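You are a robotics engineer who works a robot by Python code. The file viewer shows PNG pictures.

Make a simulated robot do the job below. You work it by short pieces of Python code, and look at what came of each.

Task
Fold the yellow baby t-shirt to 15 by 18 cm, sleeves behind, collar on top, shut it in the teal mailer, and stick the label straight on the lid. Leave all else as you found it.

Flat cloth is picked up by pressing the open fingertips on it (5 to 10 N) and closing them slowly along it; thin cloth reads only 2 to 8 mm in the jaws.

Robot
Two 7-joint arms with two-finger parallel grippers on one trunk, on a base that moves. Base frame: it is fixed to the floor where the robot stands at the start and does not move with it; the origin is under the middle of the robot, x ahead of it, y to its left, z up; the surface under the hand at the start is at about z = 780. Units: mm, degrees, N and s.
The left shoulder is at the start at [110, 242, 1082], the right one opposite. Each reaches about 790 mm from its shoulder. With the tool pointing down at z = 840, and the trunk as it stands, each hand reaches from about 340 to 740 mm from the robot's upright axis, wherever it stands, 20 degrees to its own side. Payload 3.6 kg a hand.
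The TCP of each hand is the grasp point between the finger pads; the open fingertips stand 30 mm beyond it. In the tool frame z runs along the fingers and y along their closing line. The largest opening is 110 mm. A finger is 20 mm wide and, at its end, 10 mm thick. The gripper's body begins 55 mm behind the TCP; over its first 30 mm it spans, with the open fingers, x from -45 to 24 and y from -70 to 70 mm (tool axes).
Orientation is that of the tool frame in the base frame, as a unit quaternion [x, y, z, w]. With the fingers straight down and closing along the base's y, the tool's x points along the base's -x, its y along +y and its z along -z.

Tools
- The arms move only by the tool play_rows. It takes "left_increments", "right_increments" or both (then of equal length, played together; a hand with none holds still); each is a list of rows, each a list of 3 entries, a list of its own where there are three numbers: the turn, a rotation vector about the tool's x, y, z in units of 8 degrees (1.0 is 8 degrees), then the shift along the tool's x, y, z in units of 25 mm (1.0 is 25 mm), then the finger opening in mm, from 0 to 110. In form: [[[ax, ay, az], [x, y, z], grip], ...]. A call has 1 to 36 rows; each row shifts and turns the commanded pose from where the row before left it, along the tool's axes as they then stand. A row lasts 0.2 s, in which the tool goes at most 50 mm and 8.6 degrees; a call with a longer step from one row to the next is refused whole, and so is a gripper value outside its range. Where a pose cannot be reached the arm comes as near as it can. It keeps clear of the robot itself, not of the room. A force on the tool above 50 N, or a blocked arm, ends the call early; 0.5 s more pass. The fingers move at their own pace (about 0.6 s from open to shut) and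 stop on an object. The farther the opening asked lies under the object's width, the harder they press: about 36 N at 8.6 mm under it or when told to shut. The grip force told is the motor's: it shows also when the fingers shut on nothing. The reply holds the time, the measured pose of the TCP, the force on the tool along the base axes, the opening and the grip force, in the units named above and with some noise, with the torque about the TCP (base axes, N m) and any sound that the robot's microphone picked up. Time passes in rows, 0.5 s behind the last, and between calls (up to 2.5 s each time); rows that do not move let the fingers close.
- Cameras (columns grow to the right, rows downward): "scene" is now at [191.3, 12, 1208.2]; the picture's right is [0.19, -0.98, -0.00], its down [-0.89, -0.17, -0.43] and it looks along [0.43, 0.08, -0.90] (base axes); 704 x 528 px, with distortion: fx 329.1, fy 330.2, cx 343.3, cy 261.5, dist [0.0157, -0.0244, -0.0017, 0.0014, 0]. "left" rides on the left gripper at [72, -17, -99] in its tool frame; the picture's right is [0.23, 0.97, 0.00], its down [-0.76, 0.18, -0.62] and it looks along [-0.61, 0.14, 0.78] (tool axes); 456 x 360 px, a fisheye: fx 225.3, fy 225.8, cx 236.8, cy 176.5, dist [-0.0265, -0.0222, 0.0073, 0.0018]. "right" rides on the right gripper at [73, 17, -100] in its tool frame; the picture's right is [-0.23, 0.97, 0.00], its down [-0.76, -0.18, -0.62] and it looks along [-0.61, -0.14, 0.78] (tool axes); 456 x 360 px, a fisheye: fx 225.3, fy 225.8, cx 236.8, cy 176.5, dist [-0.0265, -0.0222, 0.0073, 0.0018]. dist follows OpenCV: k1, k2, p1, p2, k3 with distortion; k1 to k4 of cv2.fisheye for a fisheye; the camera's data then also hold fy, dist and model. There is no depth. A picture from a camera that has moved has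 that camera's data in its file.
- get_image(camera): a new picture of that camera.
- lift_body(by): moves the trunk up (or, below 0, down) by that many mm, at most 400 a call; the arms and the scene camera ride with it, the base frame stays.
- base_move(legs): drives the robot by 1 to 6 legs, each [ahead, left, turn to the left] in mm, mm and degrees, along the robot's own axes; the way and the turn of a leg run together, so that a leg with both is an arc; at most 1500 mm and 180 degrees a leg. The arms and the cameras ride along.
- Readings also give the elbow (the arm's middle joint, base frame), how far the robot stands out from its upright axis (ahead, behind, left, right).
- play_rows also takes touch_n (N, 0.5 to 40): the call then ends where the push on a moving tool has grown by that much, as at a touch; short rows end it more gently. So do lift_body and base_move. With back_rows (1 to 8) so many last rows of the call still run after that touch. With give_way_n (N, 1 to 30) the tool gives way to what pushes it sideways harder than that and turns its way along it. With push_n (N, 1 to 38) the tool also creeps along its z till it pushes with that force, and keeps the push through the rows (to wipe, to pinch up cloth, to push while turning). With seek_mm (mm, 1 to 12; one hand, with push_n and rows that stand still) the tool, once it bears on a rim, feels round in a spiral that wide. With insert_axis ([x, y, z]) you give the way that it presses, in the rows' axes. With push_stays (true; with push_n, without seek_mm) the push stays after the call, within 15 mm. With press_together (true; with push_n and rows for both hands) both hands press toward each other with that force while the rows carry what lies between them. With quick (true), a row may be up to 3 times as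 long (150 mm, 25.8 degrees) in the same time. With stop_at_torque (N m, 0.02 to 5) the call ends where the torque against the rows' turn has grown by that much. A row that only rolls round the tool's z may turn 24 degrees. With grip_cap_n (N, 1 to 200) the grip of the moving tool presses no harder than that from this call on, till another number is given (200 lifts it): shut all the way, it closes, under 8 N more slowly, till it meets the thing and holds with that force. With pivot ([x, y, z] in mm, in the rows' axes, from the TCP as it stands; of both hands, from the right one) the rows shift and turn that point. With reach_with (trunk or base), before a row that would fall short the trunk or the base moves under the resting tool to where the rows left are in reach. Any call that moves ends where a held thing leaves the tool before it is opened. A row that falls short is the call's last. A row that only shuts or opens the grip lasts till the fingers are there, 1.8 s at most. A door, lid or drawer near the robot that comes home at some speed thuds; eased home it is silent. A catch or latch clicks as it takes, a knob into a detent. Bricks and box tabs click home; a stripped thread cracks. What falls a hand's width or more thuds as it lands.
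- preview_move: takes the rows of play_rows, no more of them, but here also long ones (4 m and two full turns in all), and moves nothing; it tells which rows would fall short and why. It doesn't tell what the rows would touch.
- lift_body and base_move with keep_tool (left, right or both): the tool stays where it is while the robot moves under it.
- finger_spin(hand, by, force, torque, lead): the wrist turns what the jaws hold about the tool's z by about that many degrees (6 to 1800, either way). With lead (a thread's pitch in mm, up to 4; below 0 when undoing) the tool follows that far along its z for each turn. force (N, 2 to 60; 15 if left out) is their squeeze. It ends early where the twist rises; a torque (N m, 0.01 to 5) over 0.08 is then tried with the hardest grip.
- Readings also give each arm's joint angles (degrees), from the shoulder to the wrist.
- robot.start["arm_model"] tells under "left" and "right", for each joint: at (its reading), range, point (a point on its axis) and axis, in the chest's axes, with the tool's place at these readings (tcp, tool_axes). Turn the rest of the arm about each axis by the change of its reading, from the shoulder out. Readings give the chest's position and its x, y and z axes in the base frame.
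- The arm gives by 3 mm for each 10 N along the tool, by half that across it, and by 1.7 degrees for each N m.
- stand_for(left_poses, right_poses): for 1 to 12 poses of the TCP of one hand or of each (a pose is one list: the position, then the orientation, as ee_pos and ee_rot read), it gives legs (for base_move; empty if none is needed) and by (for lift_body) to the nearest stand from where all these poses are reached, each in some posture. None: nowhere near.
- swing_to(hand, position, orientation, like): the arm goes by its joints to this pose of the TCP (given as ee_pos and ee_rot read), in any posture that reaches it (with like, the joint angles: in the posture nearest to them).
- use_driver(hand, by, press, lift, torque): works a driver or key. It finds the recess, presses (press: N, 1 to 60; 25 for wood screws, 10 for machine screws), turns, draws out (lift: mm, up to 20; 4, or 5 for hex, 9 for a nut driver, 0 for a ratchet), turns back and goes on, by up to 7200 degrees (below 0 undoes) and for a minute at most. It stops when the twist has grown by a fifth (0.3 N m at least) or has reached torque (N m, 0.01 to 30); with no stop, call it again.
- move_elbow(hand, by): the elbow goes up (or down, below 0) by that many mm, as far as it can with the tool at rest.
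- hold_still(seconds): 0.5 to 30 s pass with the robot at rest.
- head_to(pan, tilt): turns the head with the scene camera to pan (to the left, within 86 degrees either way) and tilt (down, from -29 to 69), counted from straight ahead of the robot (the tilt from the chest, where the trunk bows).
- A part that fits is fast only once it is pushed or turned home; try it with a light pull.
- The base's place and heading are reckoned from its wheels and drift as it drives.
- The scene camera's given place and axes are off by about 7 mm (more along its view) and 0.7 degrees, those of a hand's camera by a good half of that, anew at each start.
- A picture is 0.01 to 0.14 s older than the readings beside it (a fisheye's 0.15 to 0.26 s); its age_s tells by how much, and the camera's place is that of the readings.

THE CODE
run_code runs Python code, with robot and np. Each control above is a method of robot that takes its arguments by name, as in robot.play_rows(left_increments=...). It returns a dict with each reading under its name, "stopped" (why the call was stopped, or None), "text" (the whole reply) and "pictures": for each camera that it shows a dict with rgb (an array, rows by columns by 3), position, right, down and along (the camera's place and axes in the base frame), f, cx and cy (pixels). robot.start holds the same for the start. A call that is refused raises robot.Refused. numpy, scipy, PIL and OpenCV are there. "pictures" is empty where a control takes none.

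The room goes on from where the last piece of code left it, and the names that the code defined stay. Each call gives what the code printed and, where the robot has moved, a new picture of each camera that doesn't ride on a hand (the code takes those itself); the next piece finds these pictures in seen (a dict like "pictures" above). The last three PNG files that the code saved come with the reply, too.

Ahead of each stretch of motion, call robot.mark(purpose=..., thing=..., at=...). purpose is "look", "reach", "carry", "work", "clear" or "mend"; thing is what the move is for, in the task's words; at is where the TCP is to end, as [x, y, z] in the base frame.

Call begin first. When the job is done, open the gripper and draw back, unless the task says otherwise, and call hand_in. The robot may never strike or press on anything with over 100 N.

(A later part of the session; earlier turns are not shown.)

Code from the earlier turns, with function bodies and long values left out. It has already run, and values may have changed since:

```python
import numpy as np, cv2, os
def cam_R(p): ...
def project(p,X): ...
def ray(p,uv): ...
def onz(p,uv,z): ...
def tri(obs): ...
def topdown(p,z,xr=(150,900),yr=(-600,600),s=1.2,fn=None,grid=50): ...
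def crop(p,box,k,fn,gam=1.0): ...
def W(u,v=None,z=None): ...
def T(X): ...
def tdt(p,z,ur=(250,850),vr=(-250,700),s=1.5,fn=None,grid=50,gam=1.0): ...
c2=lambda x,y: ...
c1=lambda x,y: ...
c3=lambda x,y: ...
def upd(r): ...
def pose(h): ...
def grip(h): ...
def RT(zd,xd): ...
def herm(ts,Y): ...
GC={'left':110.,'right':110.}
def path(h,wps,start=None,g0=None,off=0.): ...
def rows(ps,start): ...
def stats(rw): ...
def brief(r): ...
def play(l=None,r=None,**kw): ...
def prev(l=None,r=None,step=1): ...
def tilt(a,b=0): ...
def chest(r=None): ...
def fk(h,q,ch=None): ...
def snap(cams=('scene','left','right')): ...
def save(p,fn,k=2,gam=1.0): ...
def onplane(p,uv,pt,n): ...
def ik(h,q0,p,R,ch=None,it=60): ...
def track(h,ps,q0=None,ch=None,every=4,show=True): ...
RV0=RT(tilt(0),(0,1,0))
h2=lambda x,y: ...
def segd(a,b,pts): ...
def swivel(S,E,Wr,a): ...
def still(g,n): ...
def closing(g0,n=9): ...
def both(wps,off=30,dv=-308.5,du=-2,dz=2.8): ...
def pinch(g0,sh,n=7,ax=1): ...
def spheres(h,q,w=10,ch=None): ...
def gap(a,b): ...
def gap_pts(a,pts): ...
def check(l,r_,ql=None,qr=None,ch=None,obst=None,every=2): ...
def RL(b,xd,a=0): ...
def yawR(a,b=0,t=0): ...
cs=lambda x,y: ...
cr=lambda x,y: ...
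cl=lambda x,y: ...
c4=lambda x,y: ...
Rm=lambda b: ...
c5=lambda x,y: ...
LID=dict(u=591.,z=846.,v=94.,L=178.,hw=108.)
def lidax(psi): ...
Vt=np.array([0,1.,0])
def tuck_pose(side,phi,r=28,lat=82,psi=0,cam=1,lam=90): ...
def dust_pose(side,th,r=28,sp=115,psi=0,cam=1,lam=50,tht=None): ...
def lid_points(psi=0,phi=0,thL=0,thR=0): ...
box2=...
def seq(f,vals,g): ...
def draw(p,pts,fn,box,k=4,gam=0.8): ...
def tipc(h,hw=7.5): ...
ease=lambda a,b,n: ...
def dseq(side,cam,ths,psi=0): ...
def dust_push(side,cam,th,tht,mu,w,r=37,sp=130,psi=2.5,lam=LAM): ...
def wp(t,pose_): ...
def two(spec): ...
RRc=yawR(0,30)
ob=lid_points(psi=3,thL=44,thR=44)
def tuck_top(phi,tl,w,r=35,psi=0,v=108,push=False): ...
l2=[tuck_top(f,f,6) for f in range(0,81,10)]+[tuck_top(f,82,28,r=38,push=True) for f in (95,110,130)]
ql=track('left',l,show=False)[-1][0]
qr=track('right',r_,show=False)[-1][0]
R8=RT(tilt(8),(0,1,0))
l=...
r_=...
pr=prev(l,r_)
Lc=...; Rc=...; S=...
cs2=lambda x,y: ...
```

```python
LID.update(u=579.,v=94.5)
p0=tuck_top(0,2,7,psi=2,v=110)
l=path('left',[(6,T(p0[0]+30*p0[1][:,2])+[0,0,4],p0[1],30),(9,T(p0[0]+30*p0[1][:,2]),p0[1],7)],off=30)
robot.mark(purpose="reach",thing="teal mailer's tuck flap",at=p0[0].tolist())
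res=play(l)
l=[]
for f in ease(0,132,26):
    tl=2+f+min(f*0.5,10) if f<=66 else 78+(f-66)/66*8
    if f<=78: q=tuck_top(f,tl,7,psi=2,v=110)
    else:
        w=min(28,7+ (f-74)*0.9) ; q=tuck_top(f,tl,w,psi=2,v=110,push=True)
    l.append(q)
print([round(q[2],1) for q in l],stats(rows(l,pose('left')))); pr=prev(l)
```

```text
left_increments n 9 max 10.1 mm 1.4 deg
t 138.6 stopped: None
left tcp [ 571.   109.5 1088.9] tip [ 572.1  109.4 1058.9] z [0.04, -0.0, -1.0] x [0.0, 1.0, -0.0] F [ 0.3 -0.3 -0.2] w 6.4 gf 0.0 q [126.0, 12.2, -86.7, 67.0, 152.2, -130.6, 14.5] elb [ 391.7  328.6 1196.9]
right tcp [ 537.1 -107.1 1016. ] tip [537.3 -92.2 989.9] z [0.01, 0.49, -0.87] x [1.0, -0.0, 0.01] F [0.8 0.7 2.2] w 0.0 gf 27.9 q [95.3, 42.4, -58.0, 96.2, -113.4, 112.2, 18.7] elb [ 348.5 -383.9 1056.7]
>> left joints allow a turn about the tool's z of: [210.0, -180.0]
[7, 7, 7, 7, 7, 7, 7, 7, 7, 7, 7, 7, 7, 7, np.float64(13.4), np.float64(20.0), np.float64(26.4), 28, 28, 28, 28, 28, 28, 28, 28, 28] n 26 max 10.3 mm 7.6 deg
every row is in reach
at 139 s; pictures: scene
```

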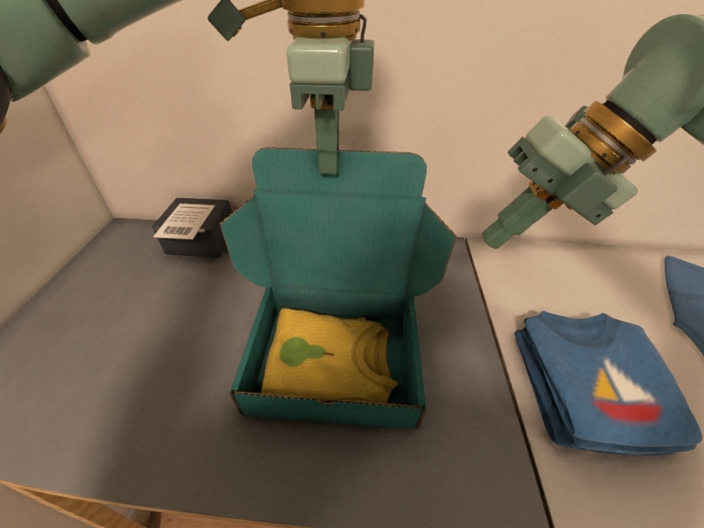

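```python
robot.mark(purpose="work",thing="teal mailer's tuck flap",at=l[-1][0].tolist())
res=play(l,touch_n=20); print(T(res['left_ft_torque']))
P30=snap()
S,Lc,Rc=P30['scene'],P30['left'],P30['right']
save(Lc,'b.png',gam=0.7);save(Rc,'c.png',gam=0.6)
```

```text
left_increments n 26 max 10.3 mm 7.6 deg
t 145.4 stopped: None
left tcp [515.1 109.9 991.7] tip [545.1 109.8 989.9] z [1.0, -0.0, -0.06] x [0.0, 1.0, -0.0] F [-1.9  2.4  5. ] w 28.8 gf 2.9 q [112.6, 19.0, -113.8, 132.4, 59.4, -143.2, 80.0] elb [ 406.1  367.9 1109. ]
right tcp [ 536.7 -106.8 1016.3] tip [536.9 -91.9 990.2] z [0.01, 0.49, -0.87] x [1.0, -0.0, 0.01] F [0.9 0.6 2.4] w 0.0 gf 27.8 q [95.7, 42.4, -57.9, 96.3, -113.3, 112.5, 18.8] elb [ 349.2 -383.9 1056.1]
>> left joints allow a turn about the tool's z of: [280.0, -210.0]
[ 0.  -0.  -0.1]
at 145 s; pictures: scene, b.png, c.png
```

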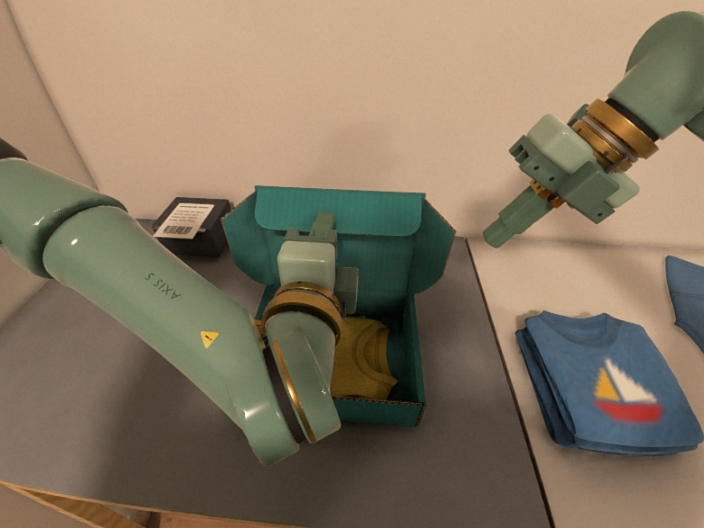

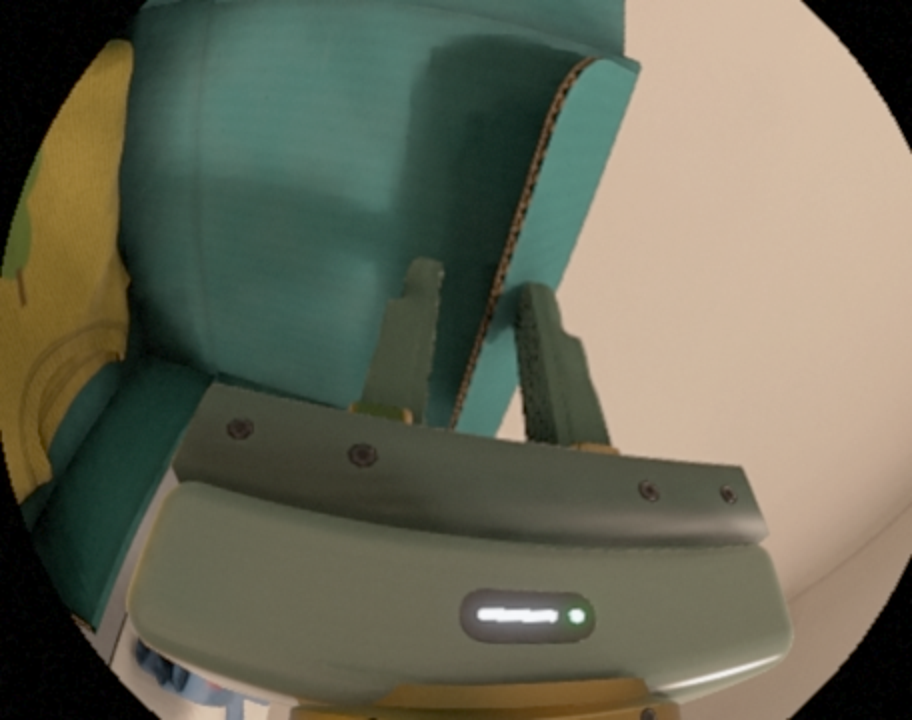

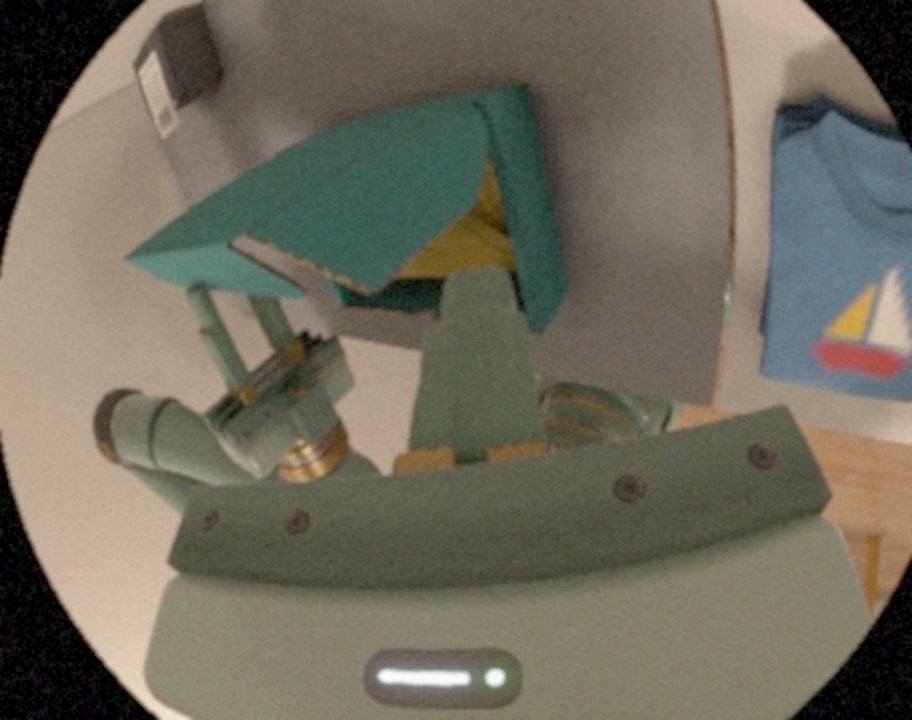

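```python
print('crease',T(onz(S,[(256,185),(426,193)],1024)),'front bottom',T(onz(S,[(418,427)],780)))
Rn=pose('left')[1]
RLc=RT(tilt(18,-26),(0,1,0))
l=path('left',[(4,(548,110,982),Rn,28),(8,(543,110,1005),Rn,36),(12,(540,110,1030),Rn,72),(16,(500,125,1035),RT(tilt(75),(0,1,0)),72),(24,(490,250,1020),RT(tilt(38,-18),(0,1,0)),30),(31,(535,280,990),RLc,0)],off=30)
r_=path('right',[(31,(537,-92,990),RRc,0)],off=30)
check(l,r_,every=3,obst=lid_points(psi=1,phi=70,thL=45,thR=45)); print(stats(rows(l,pose('left')))); pr=prev(l)
```

```text
crease [[ 580.7  203.5 1024. ]
 [ 579.5  -13.1 1024. ]] front bottom [[396.2 -25.3 780. ]]
3 err 0 0 arms 173 obst 20 33 vmax 423 qL [112, 19, -115, 132, 58, -142, 80] qR [96, 42, -58, 96, -113, 112, 19]
6 err 0 0 arms 173 obst 12 33 vmax 424 qL [113, 19, -114, 132, 59, -142, 80] qR [96, 42, -58, 96, -113, 112, 19]
9 err 0 0 arms 176 obst -6 33 vmax 427 qL [115, 20, -111, 134, 62, -143, 78] qR [96, 42, -58, 96, -113, 112, 19]
12 err 0 0 arms 179 obst 22 33 vmax 430 qL [117, 20, -109, 135, 65, -143, 77] qR [96, 42, -58, 96, -113, 112, 19]
15 err 0 0 arms 196 obst 28 33 vmax 437 qL [118, 22, -101, 141, 84, -150, 82] qR [96, 42, -58, 96, -113, 112, 19]
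18 err 5 0 arms 224 obst 23 33 vmax 481 qL [128, 30, -99, 143, 86, -125, 66] qR [96, 42, -58, 96, -113, 112, 18]
21 err 4 0 arms 286 obst 12 33 vmax 545 qL [165, 43, -132, 143, 80, -66, 34] qR [96, 42, -58, 96, -113, 113, 18]
24 err 0 0 arms 327 obst 47 33 vmax 599 qL [169, 57, -137, 136, 102, -57, -2] qR [96, 42, -58, 96, -113, 113, 18]
27 err 0 0 arms 344 obst 38 33 vmax 606 qL [163, 59, -137, 124, 123, -58, -25] qR [96, 42, -58, 96, -113, 113, 18]
30 err 0 0 arms 354 obst 36 33 vmax 599 qL [155, 58, -134, 111, 138, -62, -38] qR [96, 42, -58, 96, -113, 113, 18]
31 err 0 0 arms 355 obst 37 33 vmax 599 qL [154, 57, -134, 110, 139, -62, -39] qR [96, 42, -58, 96, -113, 113, 18]
n 31 max 21.4 mm 5.7 deg
left hand would fall short: row 19, 20, 21, 22 (row 19: joint 4 at its end (1 is at the shoulder); short by 20.0 mm and 5.0 degrees; another posture of the arm reaches the last pose; with reach_with the robot looks for a place from which the rows are in reach)
at 145 s; pictures: scene
```

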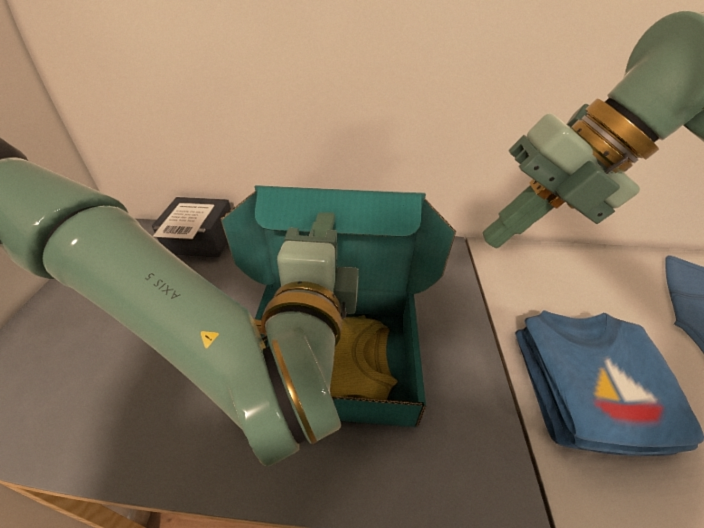

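```python
l=path('left',[(4,(548,110,982),Rn,28),(8,(543,110,1005),Rn,36),(12,(539,110,1030),RT(tilt(80),(0,1,0)),72),(17,(500,114,1042),RT(tilt(52),(0,1,0)),72),(23,(492,215,1045),RT(tilt(28,-12),(0,1,0)),36),(31,(535,280,990),RLc,0)],off=30)
check(l,r_,every=3,obst=lid_points(psi=1,phi=70,thL=45,thR=45)); print(stats(rows(l,pose('left')))); pr=prev(l)
if 'every row' in pr['text']:
    robot.mark(purpose="clear",thing="teal mailer's tuck flap",at=l[-1][0].tolist())
    res=play(l,grip_cap_n=20)
    P31=snap()
    S,Lc,Rc=P31['scene'],P31['left'],P31['right']
    crop(S,(170,130,530,440),4,'a.png',0.7);save(Lc,'b.png',gam=0.7);save(Rc,'c.png',gam=0.6)
```

```text
3 err 0 0 arms 173 obst 20 33 vmax 423 qL [112, 19, -115, 132, 58, -142, 80] qR [96, 42, -58, 96, -113, 112, 19]
6 err 0 0 arms 173 obst 12 33 vmax 424 qL [113, 19, -114, 132, 59, -142, 80] qR [96, 42, -58, 96, -113, 112, 19]
9 err 0 0 arms 176 obst -6 33 vmax 428 qL [115, 20, -111, 134, 63, -142, 78] qR [96, 42, -58, 96, -113, 112, 19]
12 err 0 0 arms 181 obst 24 33 vmax 434 qL [119, 21, -105, 135, 71, -137, 72] qR [96, 42, -58, 96, -113, 112, 19]
15 err 0 0 arms 184 obst 29 33 vmax 445 qL [125, 23, -95, 135, 91, -128, 63] qR [96, 42, -58, 96, -113, 112, 19]
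18 err 0 0 arms 193 obst 26 33 vmax 468 qL [126, 28, -86, 130, 108, -120, 51] qR [96, 42, -58, 96, -113, 112, 18]
21 err 0 0 arms 252 obst 17 33 vmax 540 qL [120, 43, -75, 128, 118, -113, 31] qR [96, 42, -58, 96, -113, 113, 18]
24 err 0 0 arms 303 obst 26 33 vmax 581 qL [115, 53, -69, 123, 127, -110, 14] qR [96, 42, -58, 96, -113, 113, 18]
27 err 0 0 arms 334 obst 36 33 vmax 602 qL [106, 59, -65, 117, 128, -103, -2] qR [96, 42, -58, 96, -113, 113, 18]
30 err 0 0 arms 353 obst 36 33 vmax 609 qL [98, 61, -62, 111, 128, -98, -14] qR [96, 42, -58, 96, -113, 113, 18]
31 err 0 0 arms 355 obst 37 33 vmax 610 qL [98, 62, -62, 110, 128, -98, -15] qR [96, 42, -58, 96, -113, 113, 18]
n 31 max 23.5 mm 6.6 deg
every row is in reach
left_increments n 31 max 23.5 mm 6.6 deg
t 152.0 stopped: None
left tcp [ 527.3  293.5 1014.4] tip [535.6 281.  988.4] z [0.28, -0.42, -0.87] x [0.12, 0.91, -0.4] F [-0.6  0.2  0.4] w 0.0 gf 25.6 q [98.5, 61.9, -64.0, 110.0, 127.9, -96.7, -15.4] elb [ 272.8  553.7 1076.9]
right tcp [ 537.  -106.8 1016.2] tip [537.2 -91.9 990.1] z [0.01, 0.49, -0.87] x [1.0, -0.0, 0.01] F [0.6 0.8 2. ] w 0.0 gf 28.0 q [95.2, 42.3, -58.0, 96.2, -113.4, 112.1, 18.7] elb [ 348.3 -384.  1057.1]
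>> left joints allow a turn about the tool's z of: [200.0, -200.0]
at 152 s; pictures: scene, a.png, b.png, c.png
```

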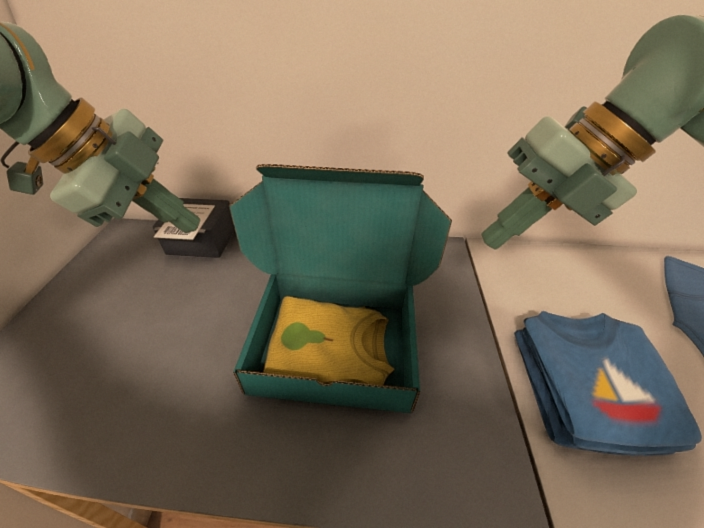

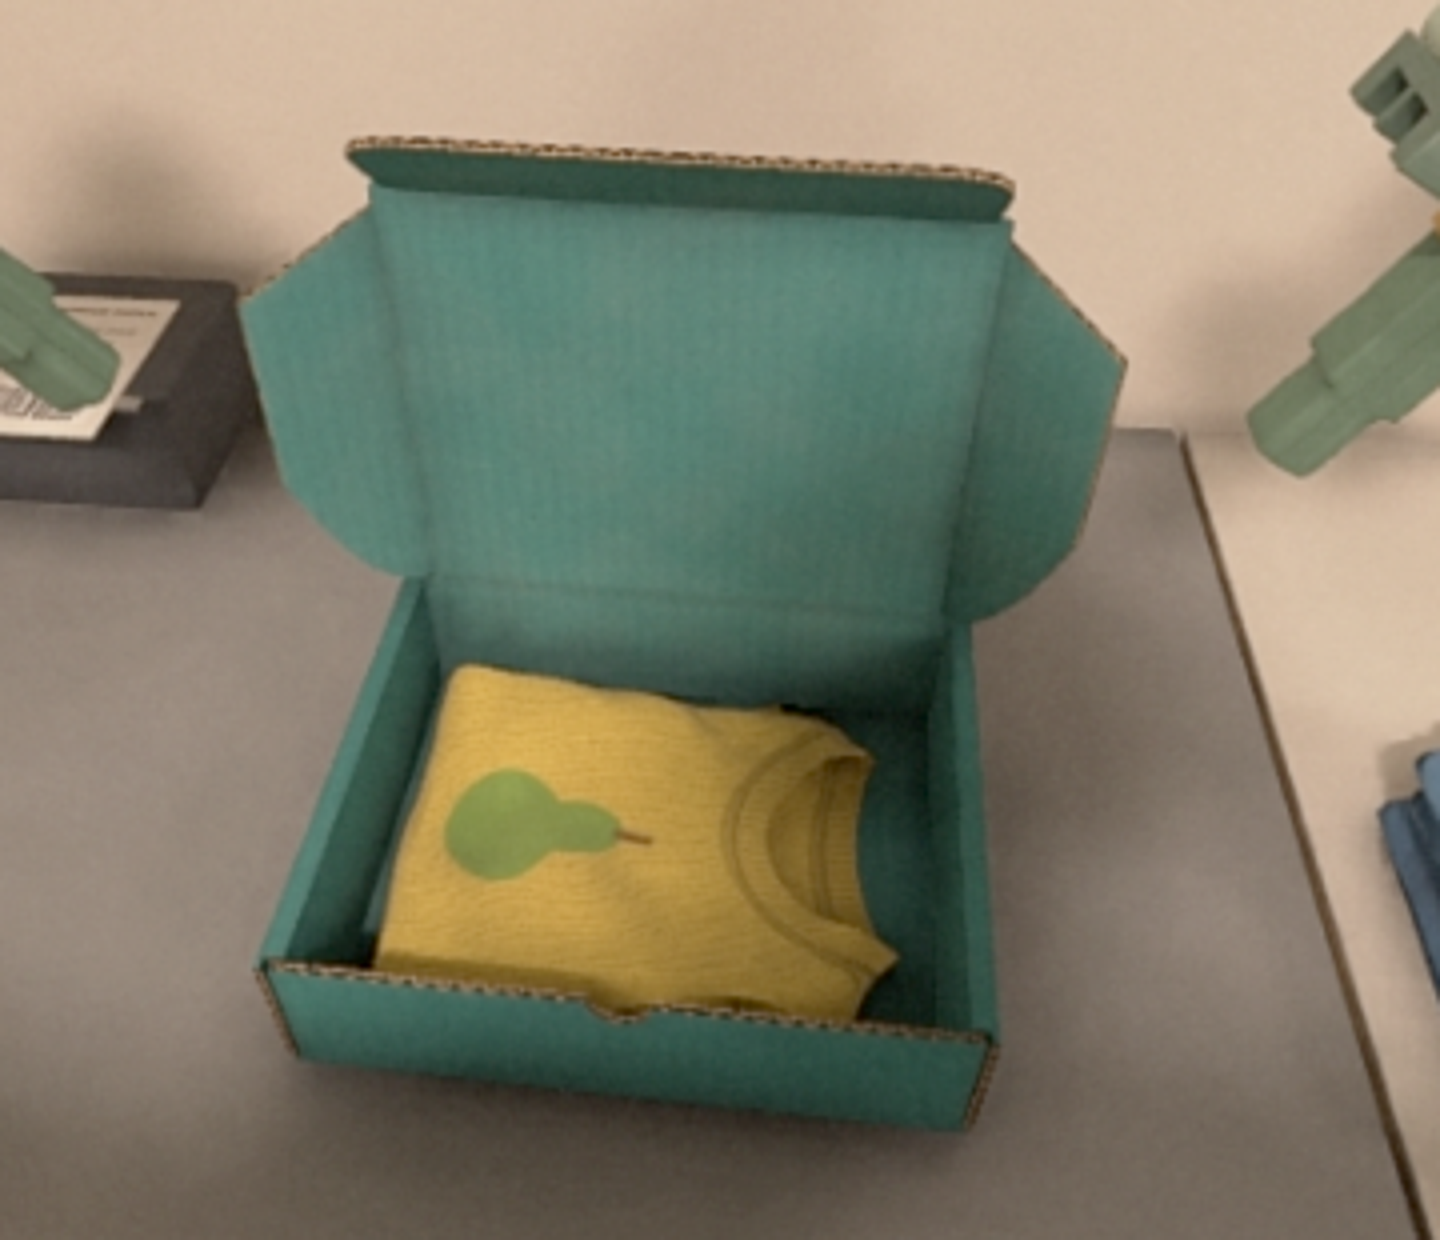

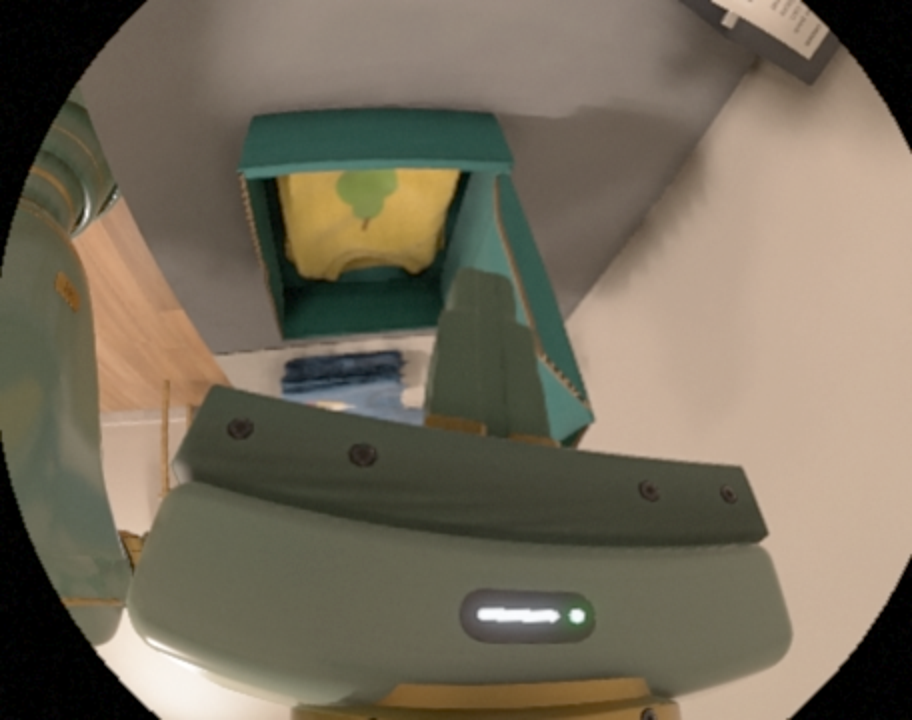

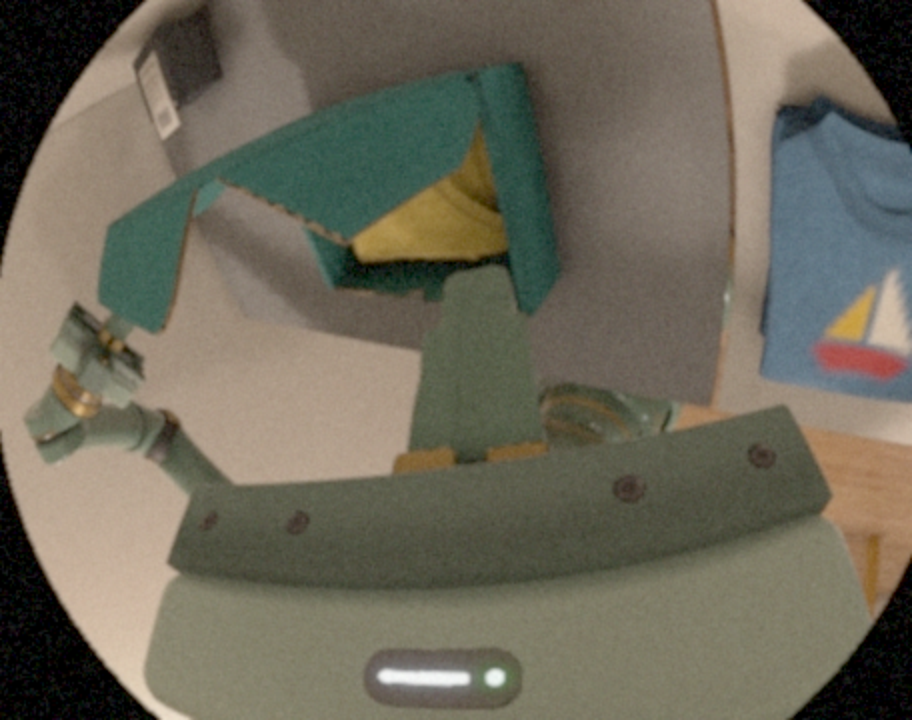

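```python
from scipy.optimize import least_squares
c6=lambda x,y:(170+x/4-0.5,130+y/4-0.5)
def model(x):
    uf,vc,yaw,psi,phi,thL,thR=x[:7]
    a=np.radians(yaw); Rz=np.array([[np.cos(a),-np.sin(a),0],[np.sin(a),np.cos(a),0],[0,0,1]])
    s,n=lidax(psi); H=np.array([DEP,0,845.]); d=s*np.cos(np.radians(phi))+n*np.sin(np.radians(phi))
    D=lambda side,t: side*Vt*np.cos(np.radians(t))+n*np.sin(np.radians(t))
    P={'FBL':[0,120,780],'FBR':[0,-120,780],'FTL':[0,120,845],'FTR':[0,-120,845],'BTL':[DEP,120,845],'BTR':[DEP,-120,845],
       'CL':H+s*179+107*Vt,'CR':H+s*179-107*Vt,'TL':H+s*179+d*57+88*Vt,'TR':H+s*179+d*57-88*Vt,
       'DL':H+s*154+105*Vt+56*D(1,thL),'DR':H+s*154-105*Vt+56*D(-1,thR)}
    return {k:Rz@np.array(v,float)+[uf,vc,0] for k,v in P.items()}
DEP=184.
def fit(obs,x0,w0=0.01):
    f=lambda x: np.concatenate([project(p,W(model(x)[k]))-np.array(uv) for p,k,uv in obs]+[w0*(x-np.array(x0))])
    r=least_squares(f,x0); print('fit uf,vc,yaw,psi,phi,thL,thR',r.x); print(np.round(r.fun[:-7].reshape(-1,2),1).tolist()); return r.x
obs=[(S,'FBL',c6(298,1058)),(S,'FBR',c6(968,1130)),(S,'FTL',c6(256,965)),(S,'FTR',c6(999,1040)),(S,'CL',c6(369,185)),(S,'CR',c6(1013,222)),(S,'TL',c6(385,138)),(S,'TR',c6(968,172)),(S,'DL',c6(241,300)),(S,'DR',c6(1127,362)),(S,'BTR',c6(972,624)),(S,'BTL',c6(403,578))]
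X31=fit(obs,[417,94,0,0,55,45,45])
print(model(X31))
print('DR right cam',T(onz(Rc,[h2(345,243)],998)),'DL left cam',T(onz(Lc,[h2(540,355)],998)))
```

```text
fit uf,vc,yaw,psi,phi,thL,thR [417.  100.7  -1.4  -2.1  50.3  44.1  46. ]
[[-0.4, 0.0], [0.6, 1.0], [-0.0, -0.3], [0.2, 0.7], [1.3, 0.1], [-0.8, -0.5], [-2.7, 0.4], [1.3, -0.4], [-0.3, 0.3], [-0.4, -0.8], [0.3, -1.3], [1.4, -1.0]]
{'FBL': array([419.9, 220.6, 780. ]), 'FBR': array([414.1, -19.3, 780. ]), 'FTL': array([419.9, 220.6, 845. ]), 'FTR': array([414.1, -19.3, 845. ]), 'BTL': array([603.8, 216.2, 845. ]), 'BTR': array([598. , -23.8, 845. ]), 'CL': array([ 610. ,  203. , 1023.9]), 'CR': array([ 604.8,  -10.9, 1023.9]), 'TL': array([ 567. ,  185. , 1061.8]), 'TR': array([ 562.7,    9.1, 1061.8]), 'DL': array([ 571. ,  242.2, 1000.3]), 'DR': array([ 562.7,  -46.8, 1000.3])}
DR right cam [[557.3 -44.5 998. ]] DL left cam [[570.9 241.8 998. ]]
at 152 s; pictures: none, as the robot has not moved
```

```python
def Bx(x):
    a=np.radians(x[2]); Rz=np.array([[np.cos(a),-np.sin(a),0],[np.sin(a),np.cos(a),0],[0,0,1]])
    return lambda p: Rz@np.array(p,float)+[x[0],x[1],0]
def lid_pts2(x,psi,phi,th):
    old=dict(LID); LID.update(u=DEP,v=0.); P=T(lid_points(psi,phi,th,th)); LID.update(old); B=Bx(x)
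    return W(np.array([B(p) for p in P]))
def box_pts2(x):
    B=Bx(x); return W(np.array([B([u,v,z]) for z in(800,825,845) for u,v in [(a,v) for a in(0,DEP) for v in range(-120,121,8)]+[(u,v) for u in range(0,185,8) for v in(-120,-109,109,120)]]))
B=Bx(X31)
def edge(side,th,psi,sp=133,back=4,extra=0):
    s,n=lidax(psi); t=np.radians(th); r=56 if th<90 else 47
    lat=106.5+r*np.cos(t)+extra; nn=56*np.sin(min(t,np.pi/2))-back
    return B(np.array([DEP,0,845.])+s*sp+n*nn+side*lat*Vt)
offL=T(RLc[:,0])*8.5; offR=T(RRc[:,1])*9
spec=[(5,45,-2,6),(9,62,-2,0),(14,86,0,0),(17,95,4,0),(21,95,16,0),(26,95,36,0),(33,95,58,0)]
def cap_path(h,side,R,off):
    wps=[(t,edge(side,th,psi,extra=ex)+off,R,0) for t,th,psi,ex in spec]
    return path(h,wps,off=30)
l=cap_path('left',1,RLc,offL); r_=cap_path('right',-1,RRc,offR)
ol=track('left',l,show=False);orr=track('right',r_,show=False)
for t,th,psi,ex in spec:
    ob=lid_pts2(X31,psi,50,th); core=ob[np.abs(T(ob)[:,1]-97)<100]
    a=spheres('left',ol[t-1][0],0);b=spheres('right',orr[t-1][0],0)
    print(t,T(l[t-1][0]+30*RLc[:,2]),T(r_[t-1][0]+30*RRc[:,2]),'err %.0f %.0f'%(ol[t-1][1],orr[t-1][1]),'body-lid %.0f %.0f'%(gap_pts(a[:-8],ob),gap_pts(b[:-8],ob)),'box %.0f %.0f'%(gap_pts(a,box_pts2(X31)),gap_pts(b,box_pts2(X31))),'vmax %.0f'%(T(a[:,:3])[:,1]+a[:,3]).max(),np.round(ol[t-1][0]),np.round(orr[t-1][0]))
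pr=prev(l,r_)
```

```text
5 [574.8 256.7 975.8] [566.3 -62.9 974.7] err 0 0 body-lid 66 52 box 134 134 vmax 584 [ 97.  54. -65. 102. 123. -95. -18.] [  95.   36.  -60.   88. -115.  110.   17.]
9 [564.5 237.6 976.1] [557.  -43.4 975. ] err 0 0 body-lid 53 34 box 130 129 vmax 581 [ 98.  53. -66. 105. 122. -95. -14.] [  95.   34.  -60.   90. -116.  109.   21.]
14 [552.9 215.5 974.6] [546.4 -20.7 973.5] err 0 0 body-lid 37 15 box 126 124 vmax 576 [ 98.  52. -67. 109. 120. -94.  -9.] [  94.   32.  -60.   93. -117.  108.   26.]
17 [543.4 207.8 970.6] [537.3 -12.5 969.5] err 0 0 body-lid 30 9 box 122 120 vmax 576 [ 98.  52. -67. 111. 119. -93.  -7.] [  93.   32.  -59.   95. -118.  108.   28.]
21 [517.9 208.4 955.1] [511.8 -11.9 954. ] err 0 0 body-lid 21 14 box 107 104 vmax 588 [ 96.  55. -67. 118. 117. -91.  -5.] [  90.   34.  -59.  103. -119.  106.   33.]
26 [484.3 209.2 918.6] [478.2 -11.1 917.5] err 0 0 body-lid 26 22 box 70 68 vmax 603 [ 90.  60. -68. 127. 110. -86.  -3.] [  83.   37.  -58.  112. -121.  102.   38.]
33 [464.2 209.7 868. ] [458.2 -10.6 866.9] err 0 0 body-lid 30 24 box 20 17 vmax 610 [ 82.  62. -70. 131.  99. -79.  -4.] [  76.   39.  -60.  117. -125.   97.   41.]
every row is in reach
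at 152 s; pictures: scene
```

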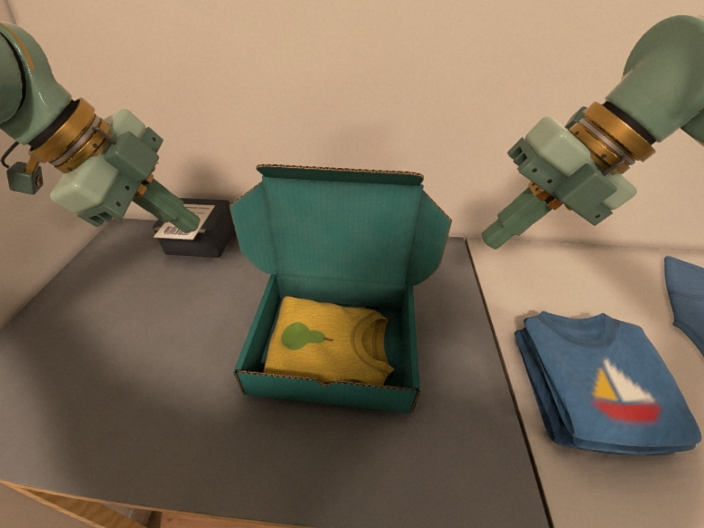

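```python
RRc2=yawR(0,36); offR=T(RRc2[:,1])*9
spec=[(6,45,-2,6),(10,62,-2,0),(15,86,0,0),(18,95,3,0)]
l=cap_path('left',1,RLc,offL); r_=cap_path('right',-1,RRc2,offR)
robot.mark(purpose="work",thing="teal mailer's dust flaps",at=l[-1][0].tolist())
res=play(l,r_)
P32=snap()
S,Lc,Rc=P32['scene'],P32['left'],P32['right']
crop(S,(170,130,530,440),4,'a.png',0.7);save(Lc,'b.png',gam=0.7);save(Rc,'c.png',gam=0.6)
```

```text
left_increments n 18 max 11.2 mm 0.2 deg
right_increments n 18 max 10.1 mm 1.5 deg
t 155.8 stopped: None
left tcp [536.9 220.4 997.7] tip [545.4 208.  971.7] z [0.28, -0.42, -0.87] x [0.13, 0.91, -0.39] F [-0.5  2.9  1.2] w 0.0 gf 26.2 q [98.2, 51.4, -66.8, 110.8, 119.2, -93.7, -7.1] elb [ 318.2  518.3 1070.1]
right tcp [539.4 -30.6 994.6] tip [539.4 -13.  970.3] z [0.0, 0.59, -0.81] x [1.0, -0.0, 0.0] F [ 0.1 -1.9  3.8] w 0.0 gf 27.5 q [89.5, 33.3, -56.0, 96.0, -114.1, 103.0, 27.9] elb [ 370.4 -342.8 1027.3]
>> left joints allow a turn about the tool's z of: [200.0, -190.0]
>> right joints allow a turn about the tool's z of: [170.0, -200.0]
at 156 s; pictures: scene, a.png, b.png, c.png
```

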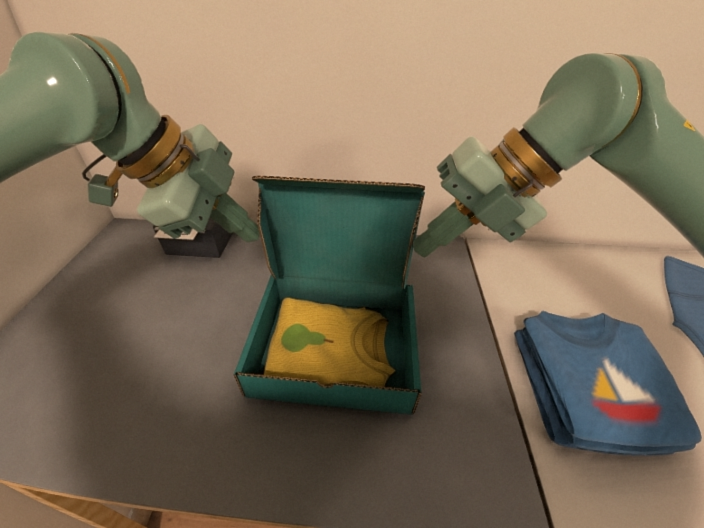

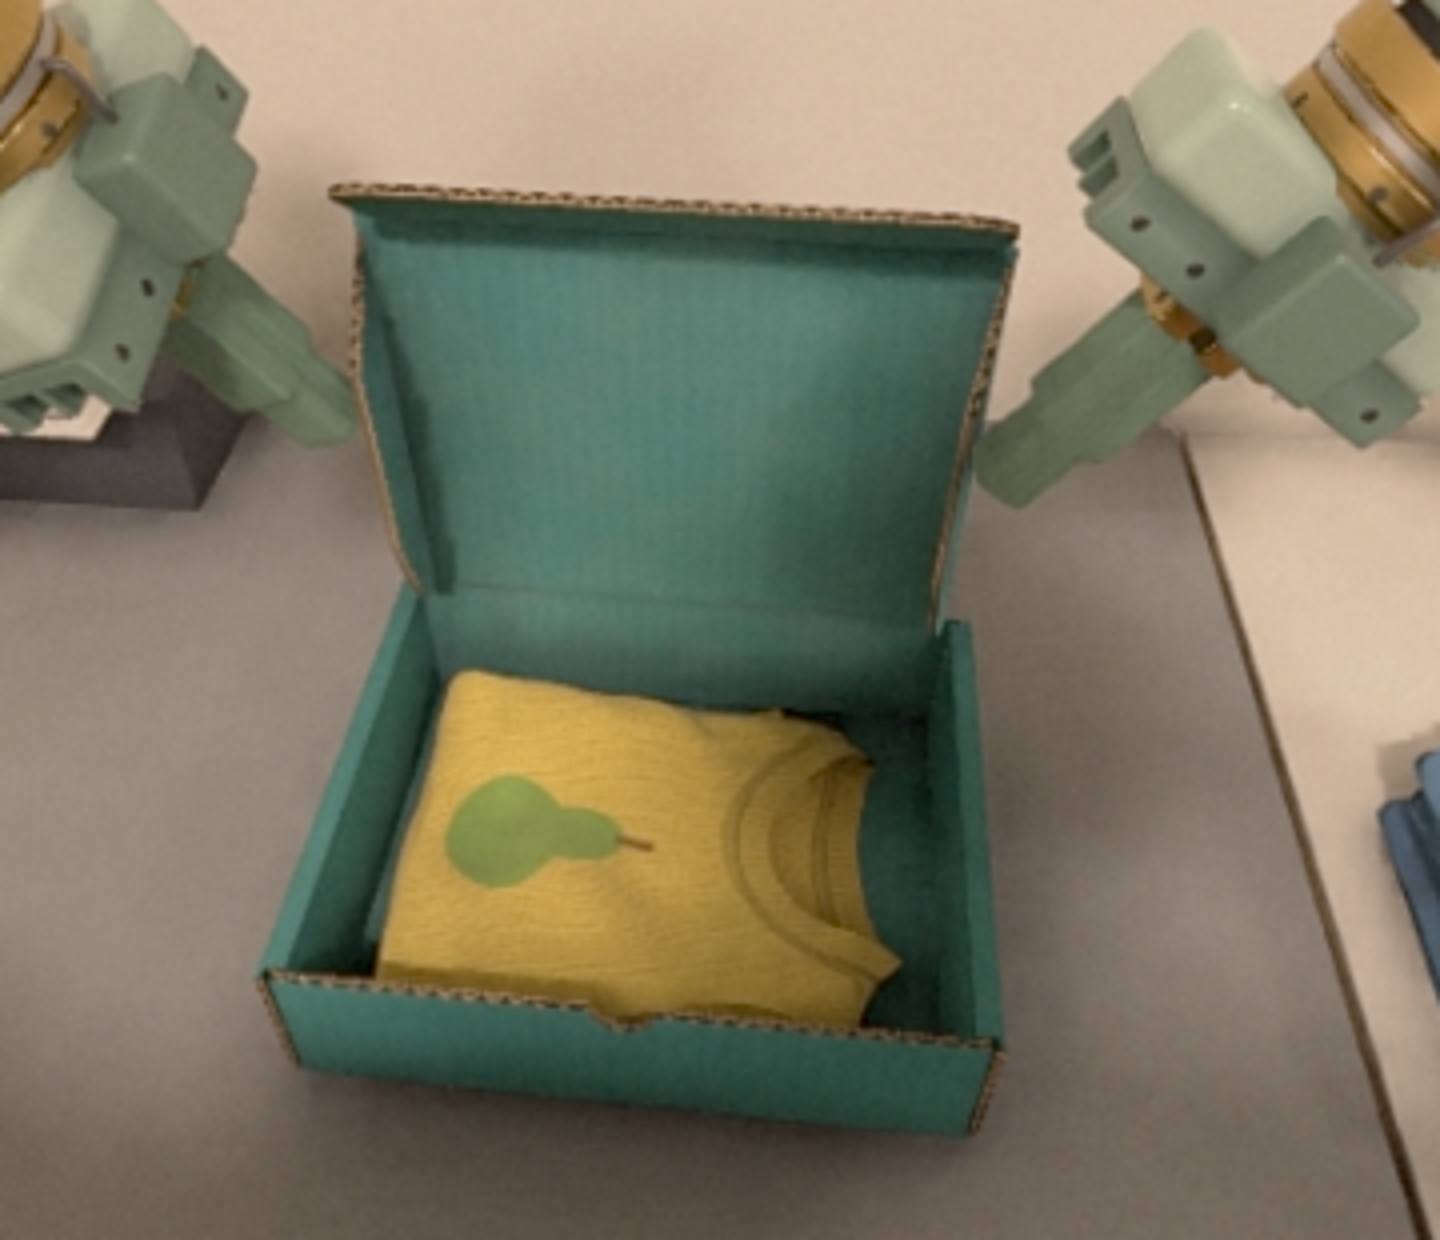

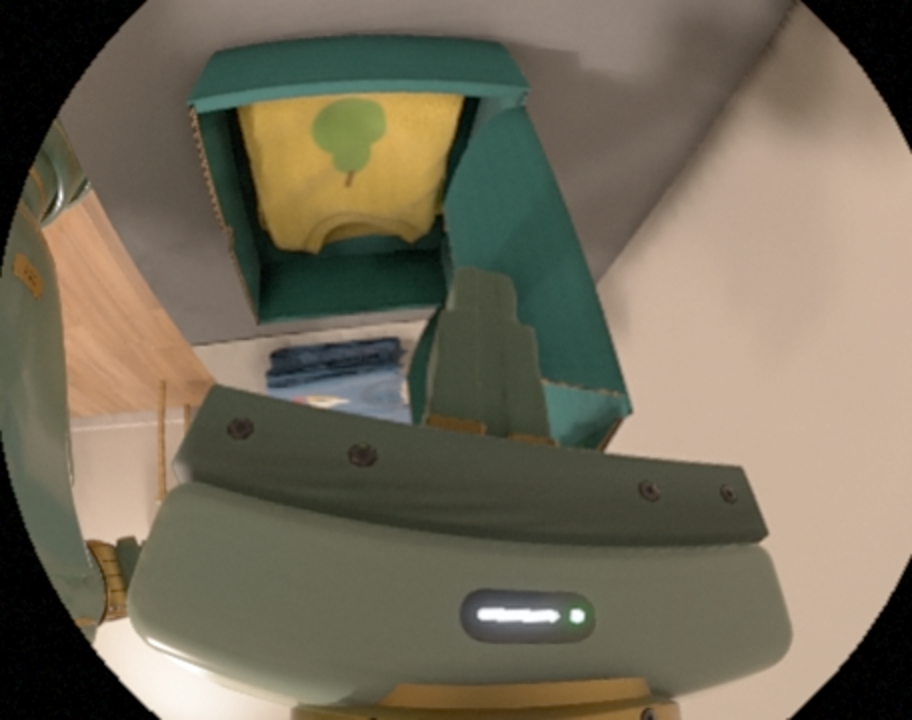

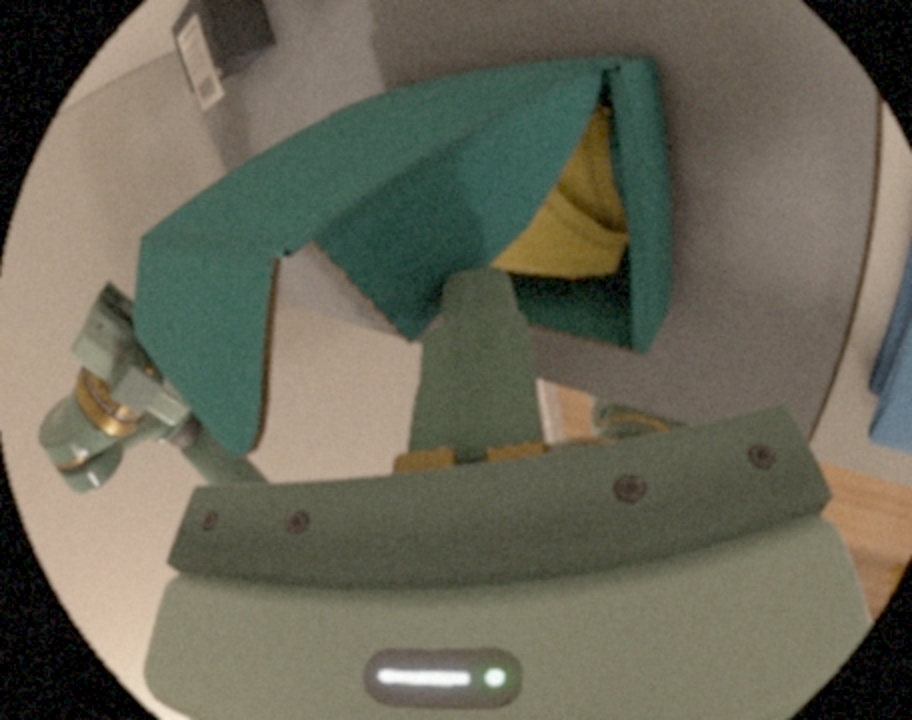

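```python
spec=[(4,95,11,0),(8,95,25,0),(12,95,40,0),(16,95,52,0),(20,95,58,0)]
l=cap_path('left',1,RLc,offL); r_=cap_path('right',-1,RRc2,offR)
robot.mark(purpose="work",thing="teal mailer's lid",at=l[-1][0].tolist())
res=play(l,r_,touch_n=12)
P33=snap()
S,Lc,Rc=P33['scene'],P33['left'],P33['right']
crop(S,(170,170,530,450),4,'a.png',0.7);save(Lc,'b.png',gam=0.7);save(Rc,'c.png',gam=0.6)
```

```text
left_increments n 20 max 9.8 mm 0.2 deg
right_increments n 20 max 9.8 mm 0.0 deg
t 162.0 stopped: None
left tcp [455.8 220.9 893.5] tip [464.1 208.2 867.6] z [0.28, -0.42, -0.86] x [0.13, 0.91, -0.4] F [-0.1 -0.1  0.3] w 0.0 gf 26.0 q [81.6, 61.9, -69.1, 131.3, 99.2, -79.7, -3.4] elb [ 264.5  554.1 1025. ]
right tcp [458.3 -26.9 891.3] tip [458.3  -9.3 867. ] z [-0.0, 0.59, -0.81] x [1.0, 0.0, -0.0] F [ 0.3 -0.2 -0.1] w 0.0 gf 28.2 q [71.6, 41.0, -56.9, 117.4, -120.6, 90.9, 39.8] elb [ 320.9 -378.4  959.1]
>> left joints allow a turn about the tool's z of: [170.0, -170.0]
>> right joints allow a turn about the tool's z of: [160.0, -220.0]
at 162 s; pictures: scene, a.png, b.png, c.png
```

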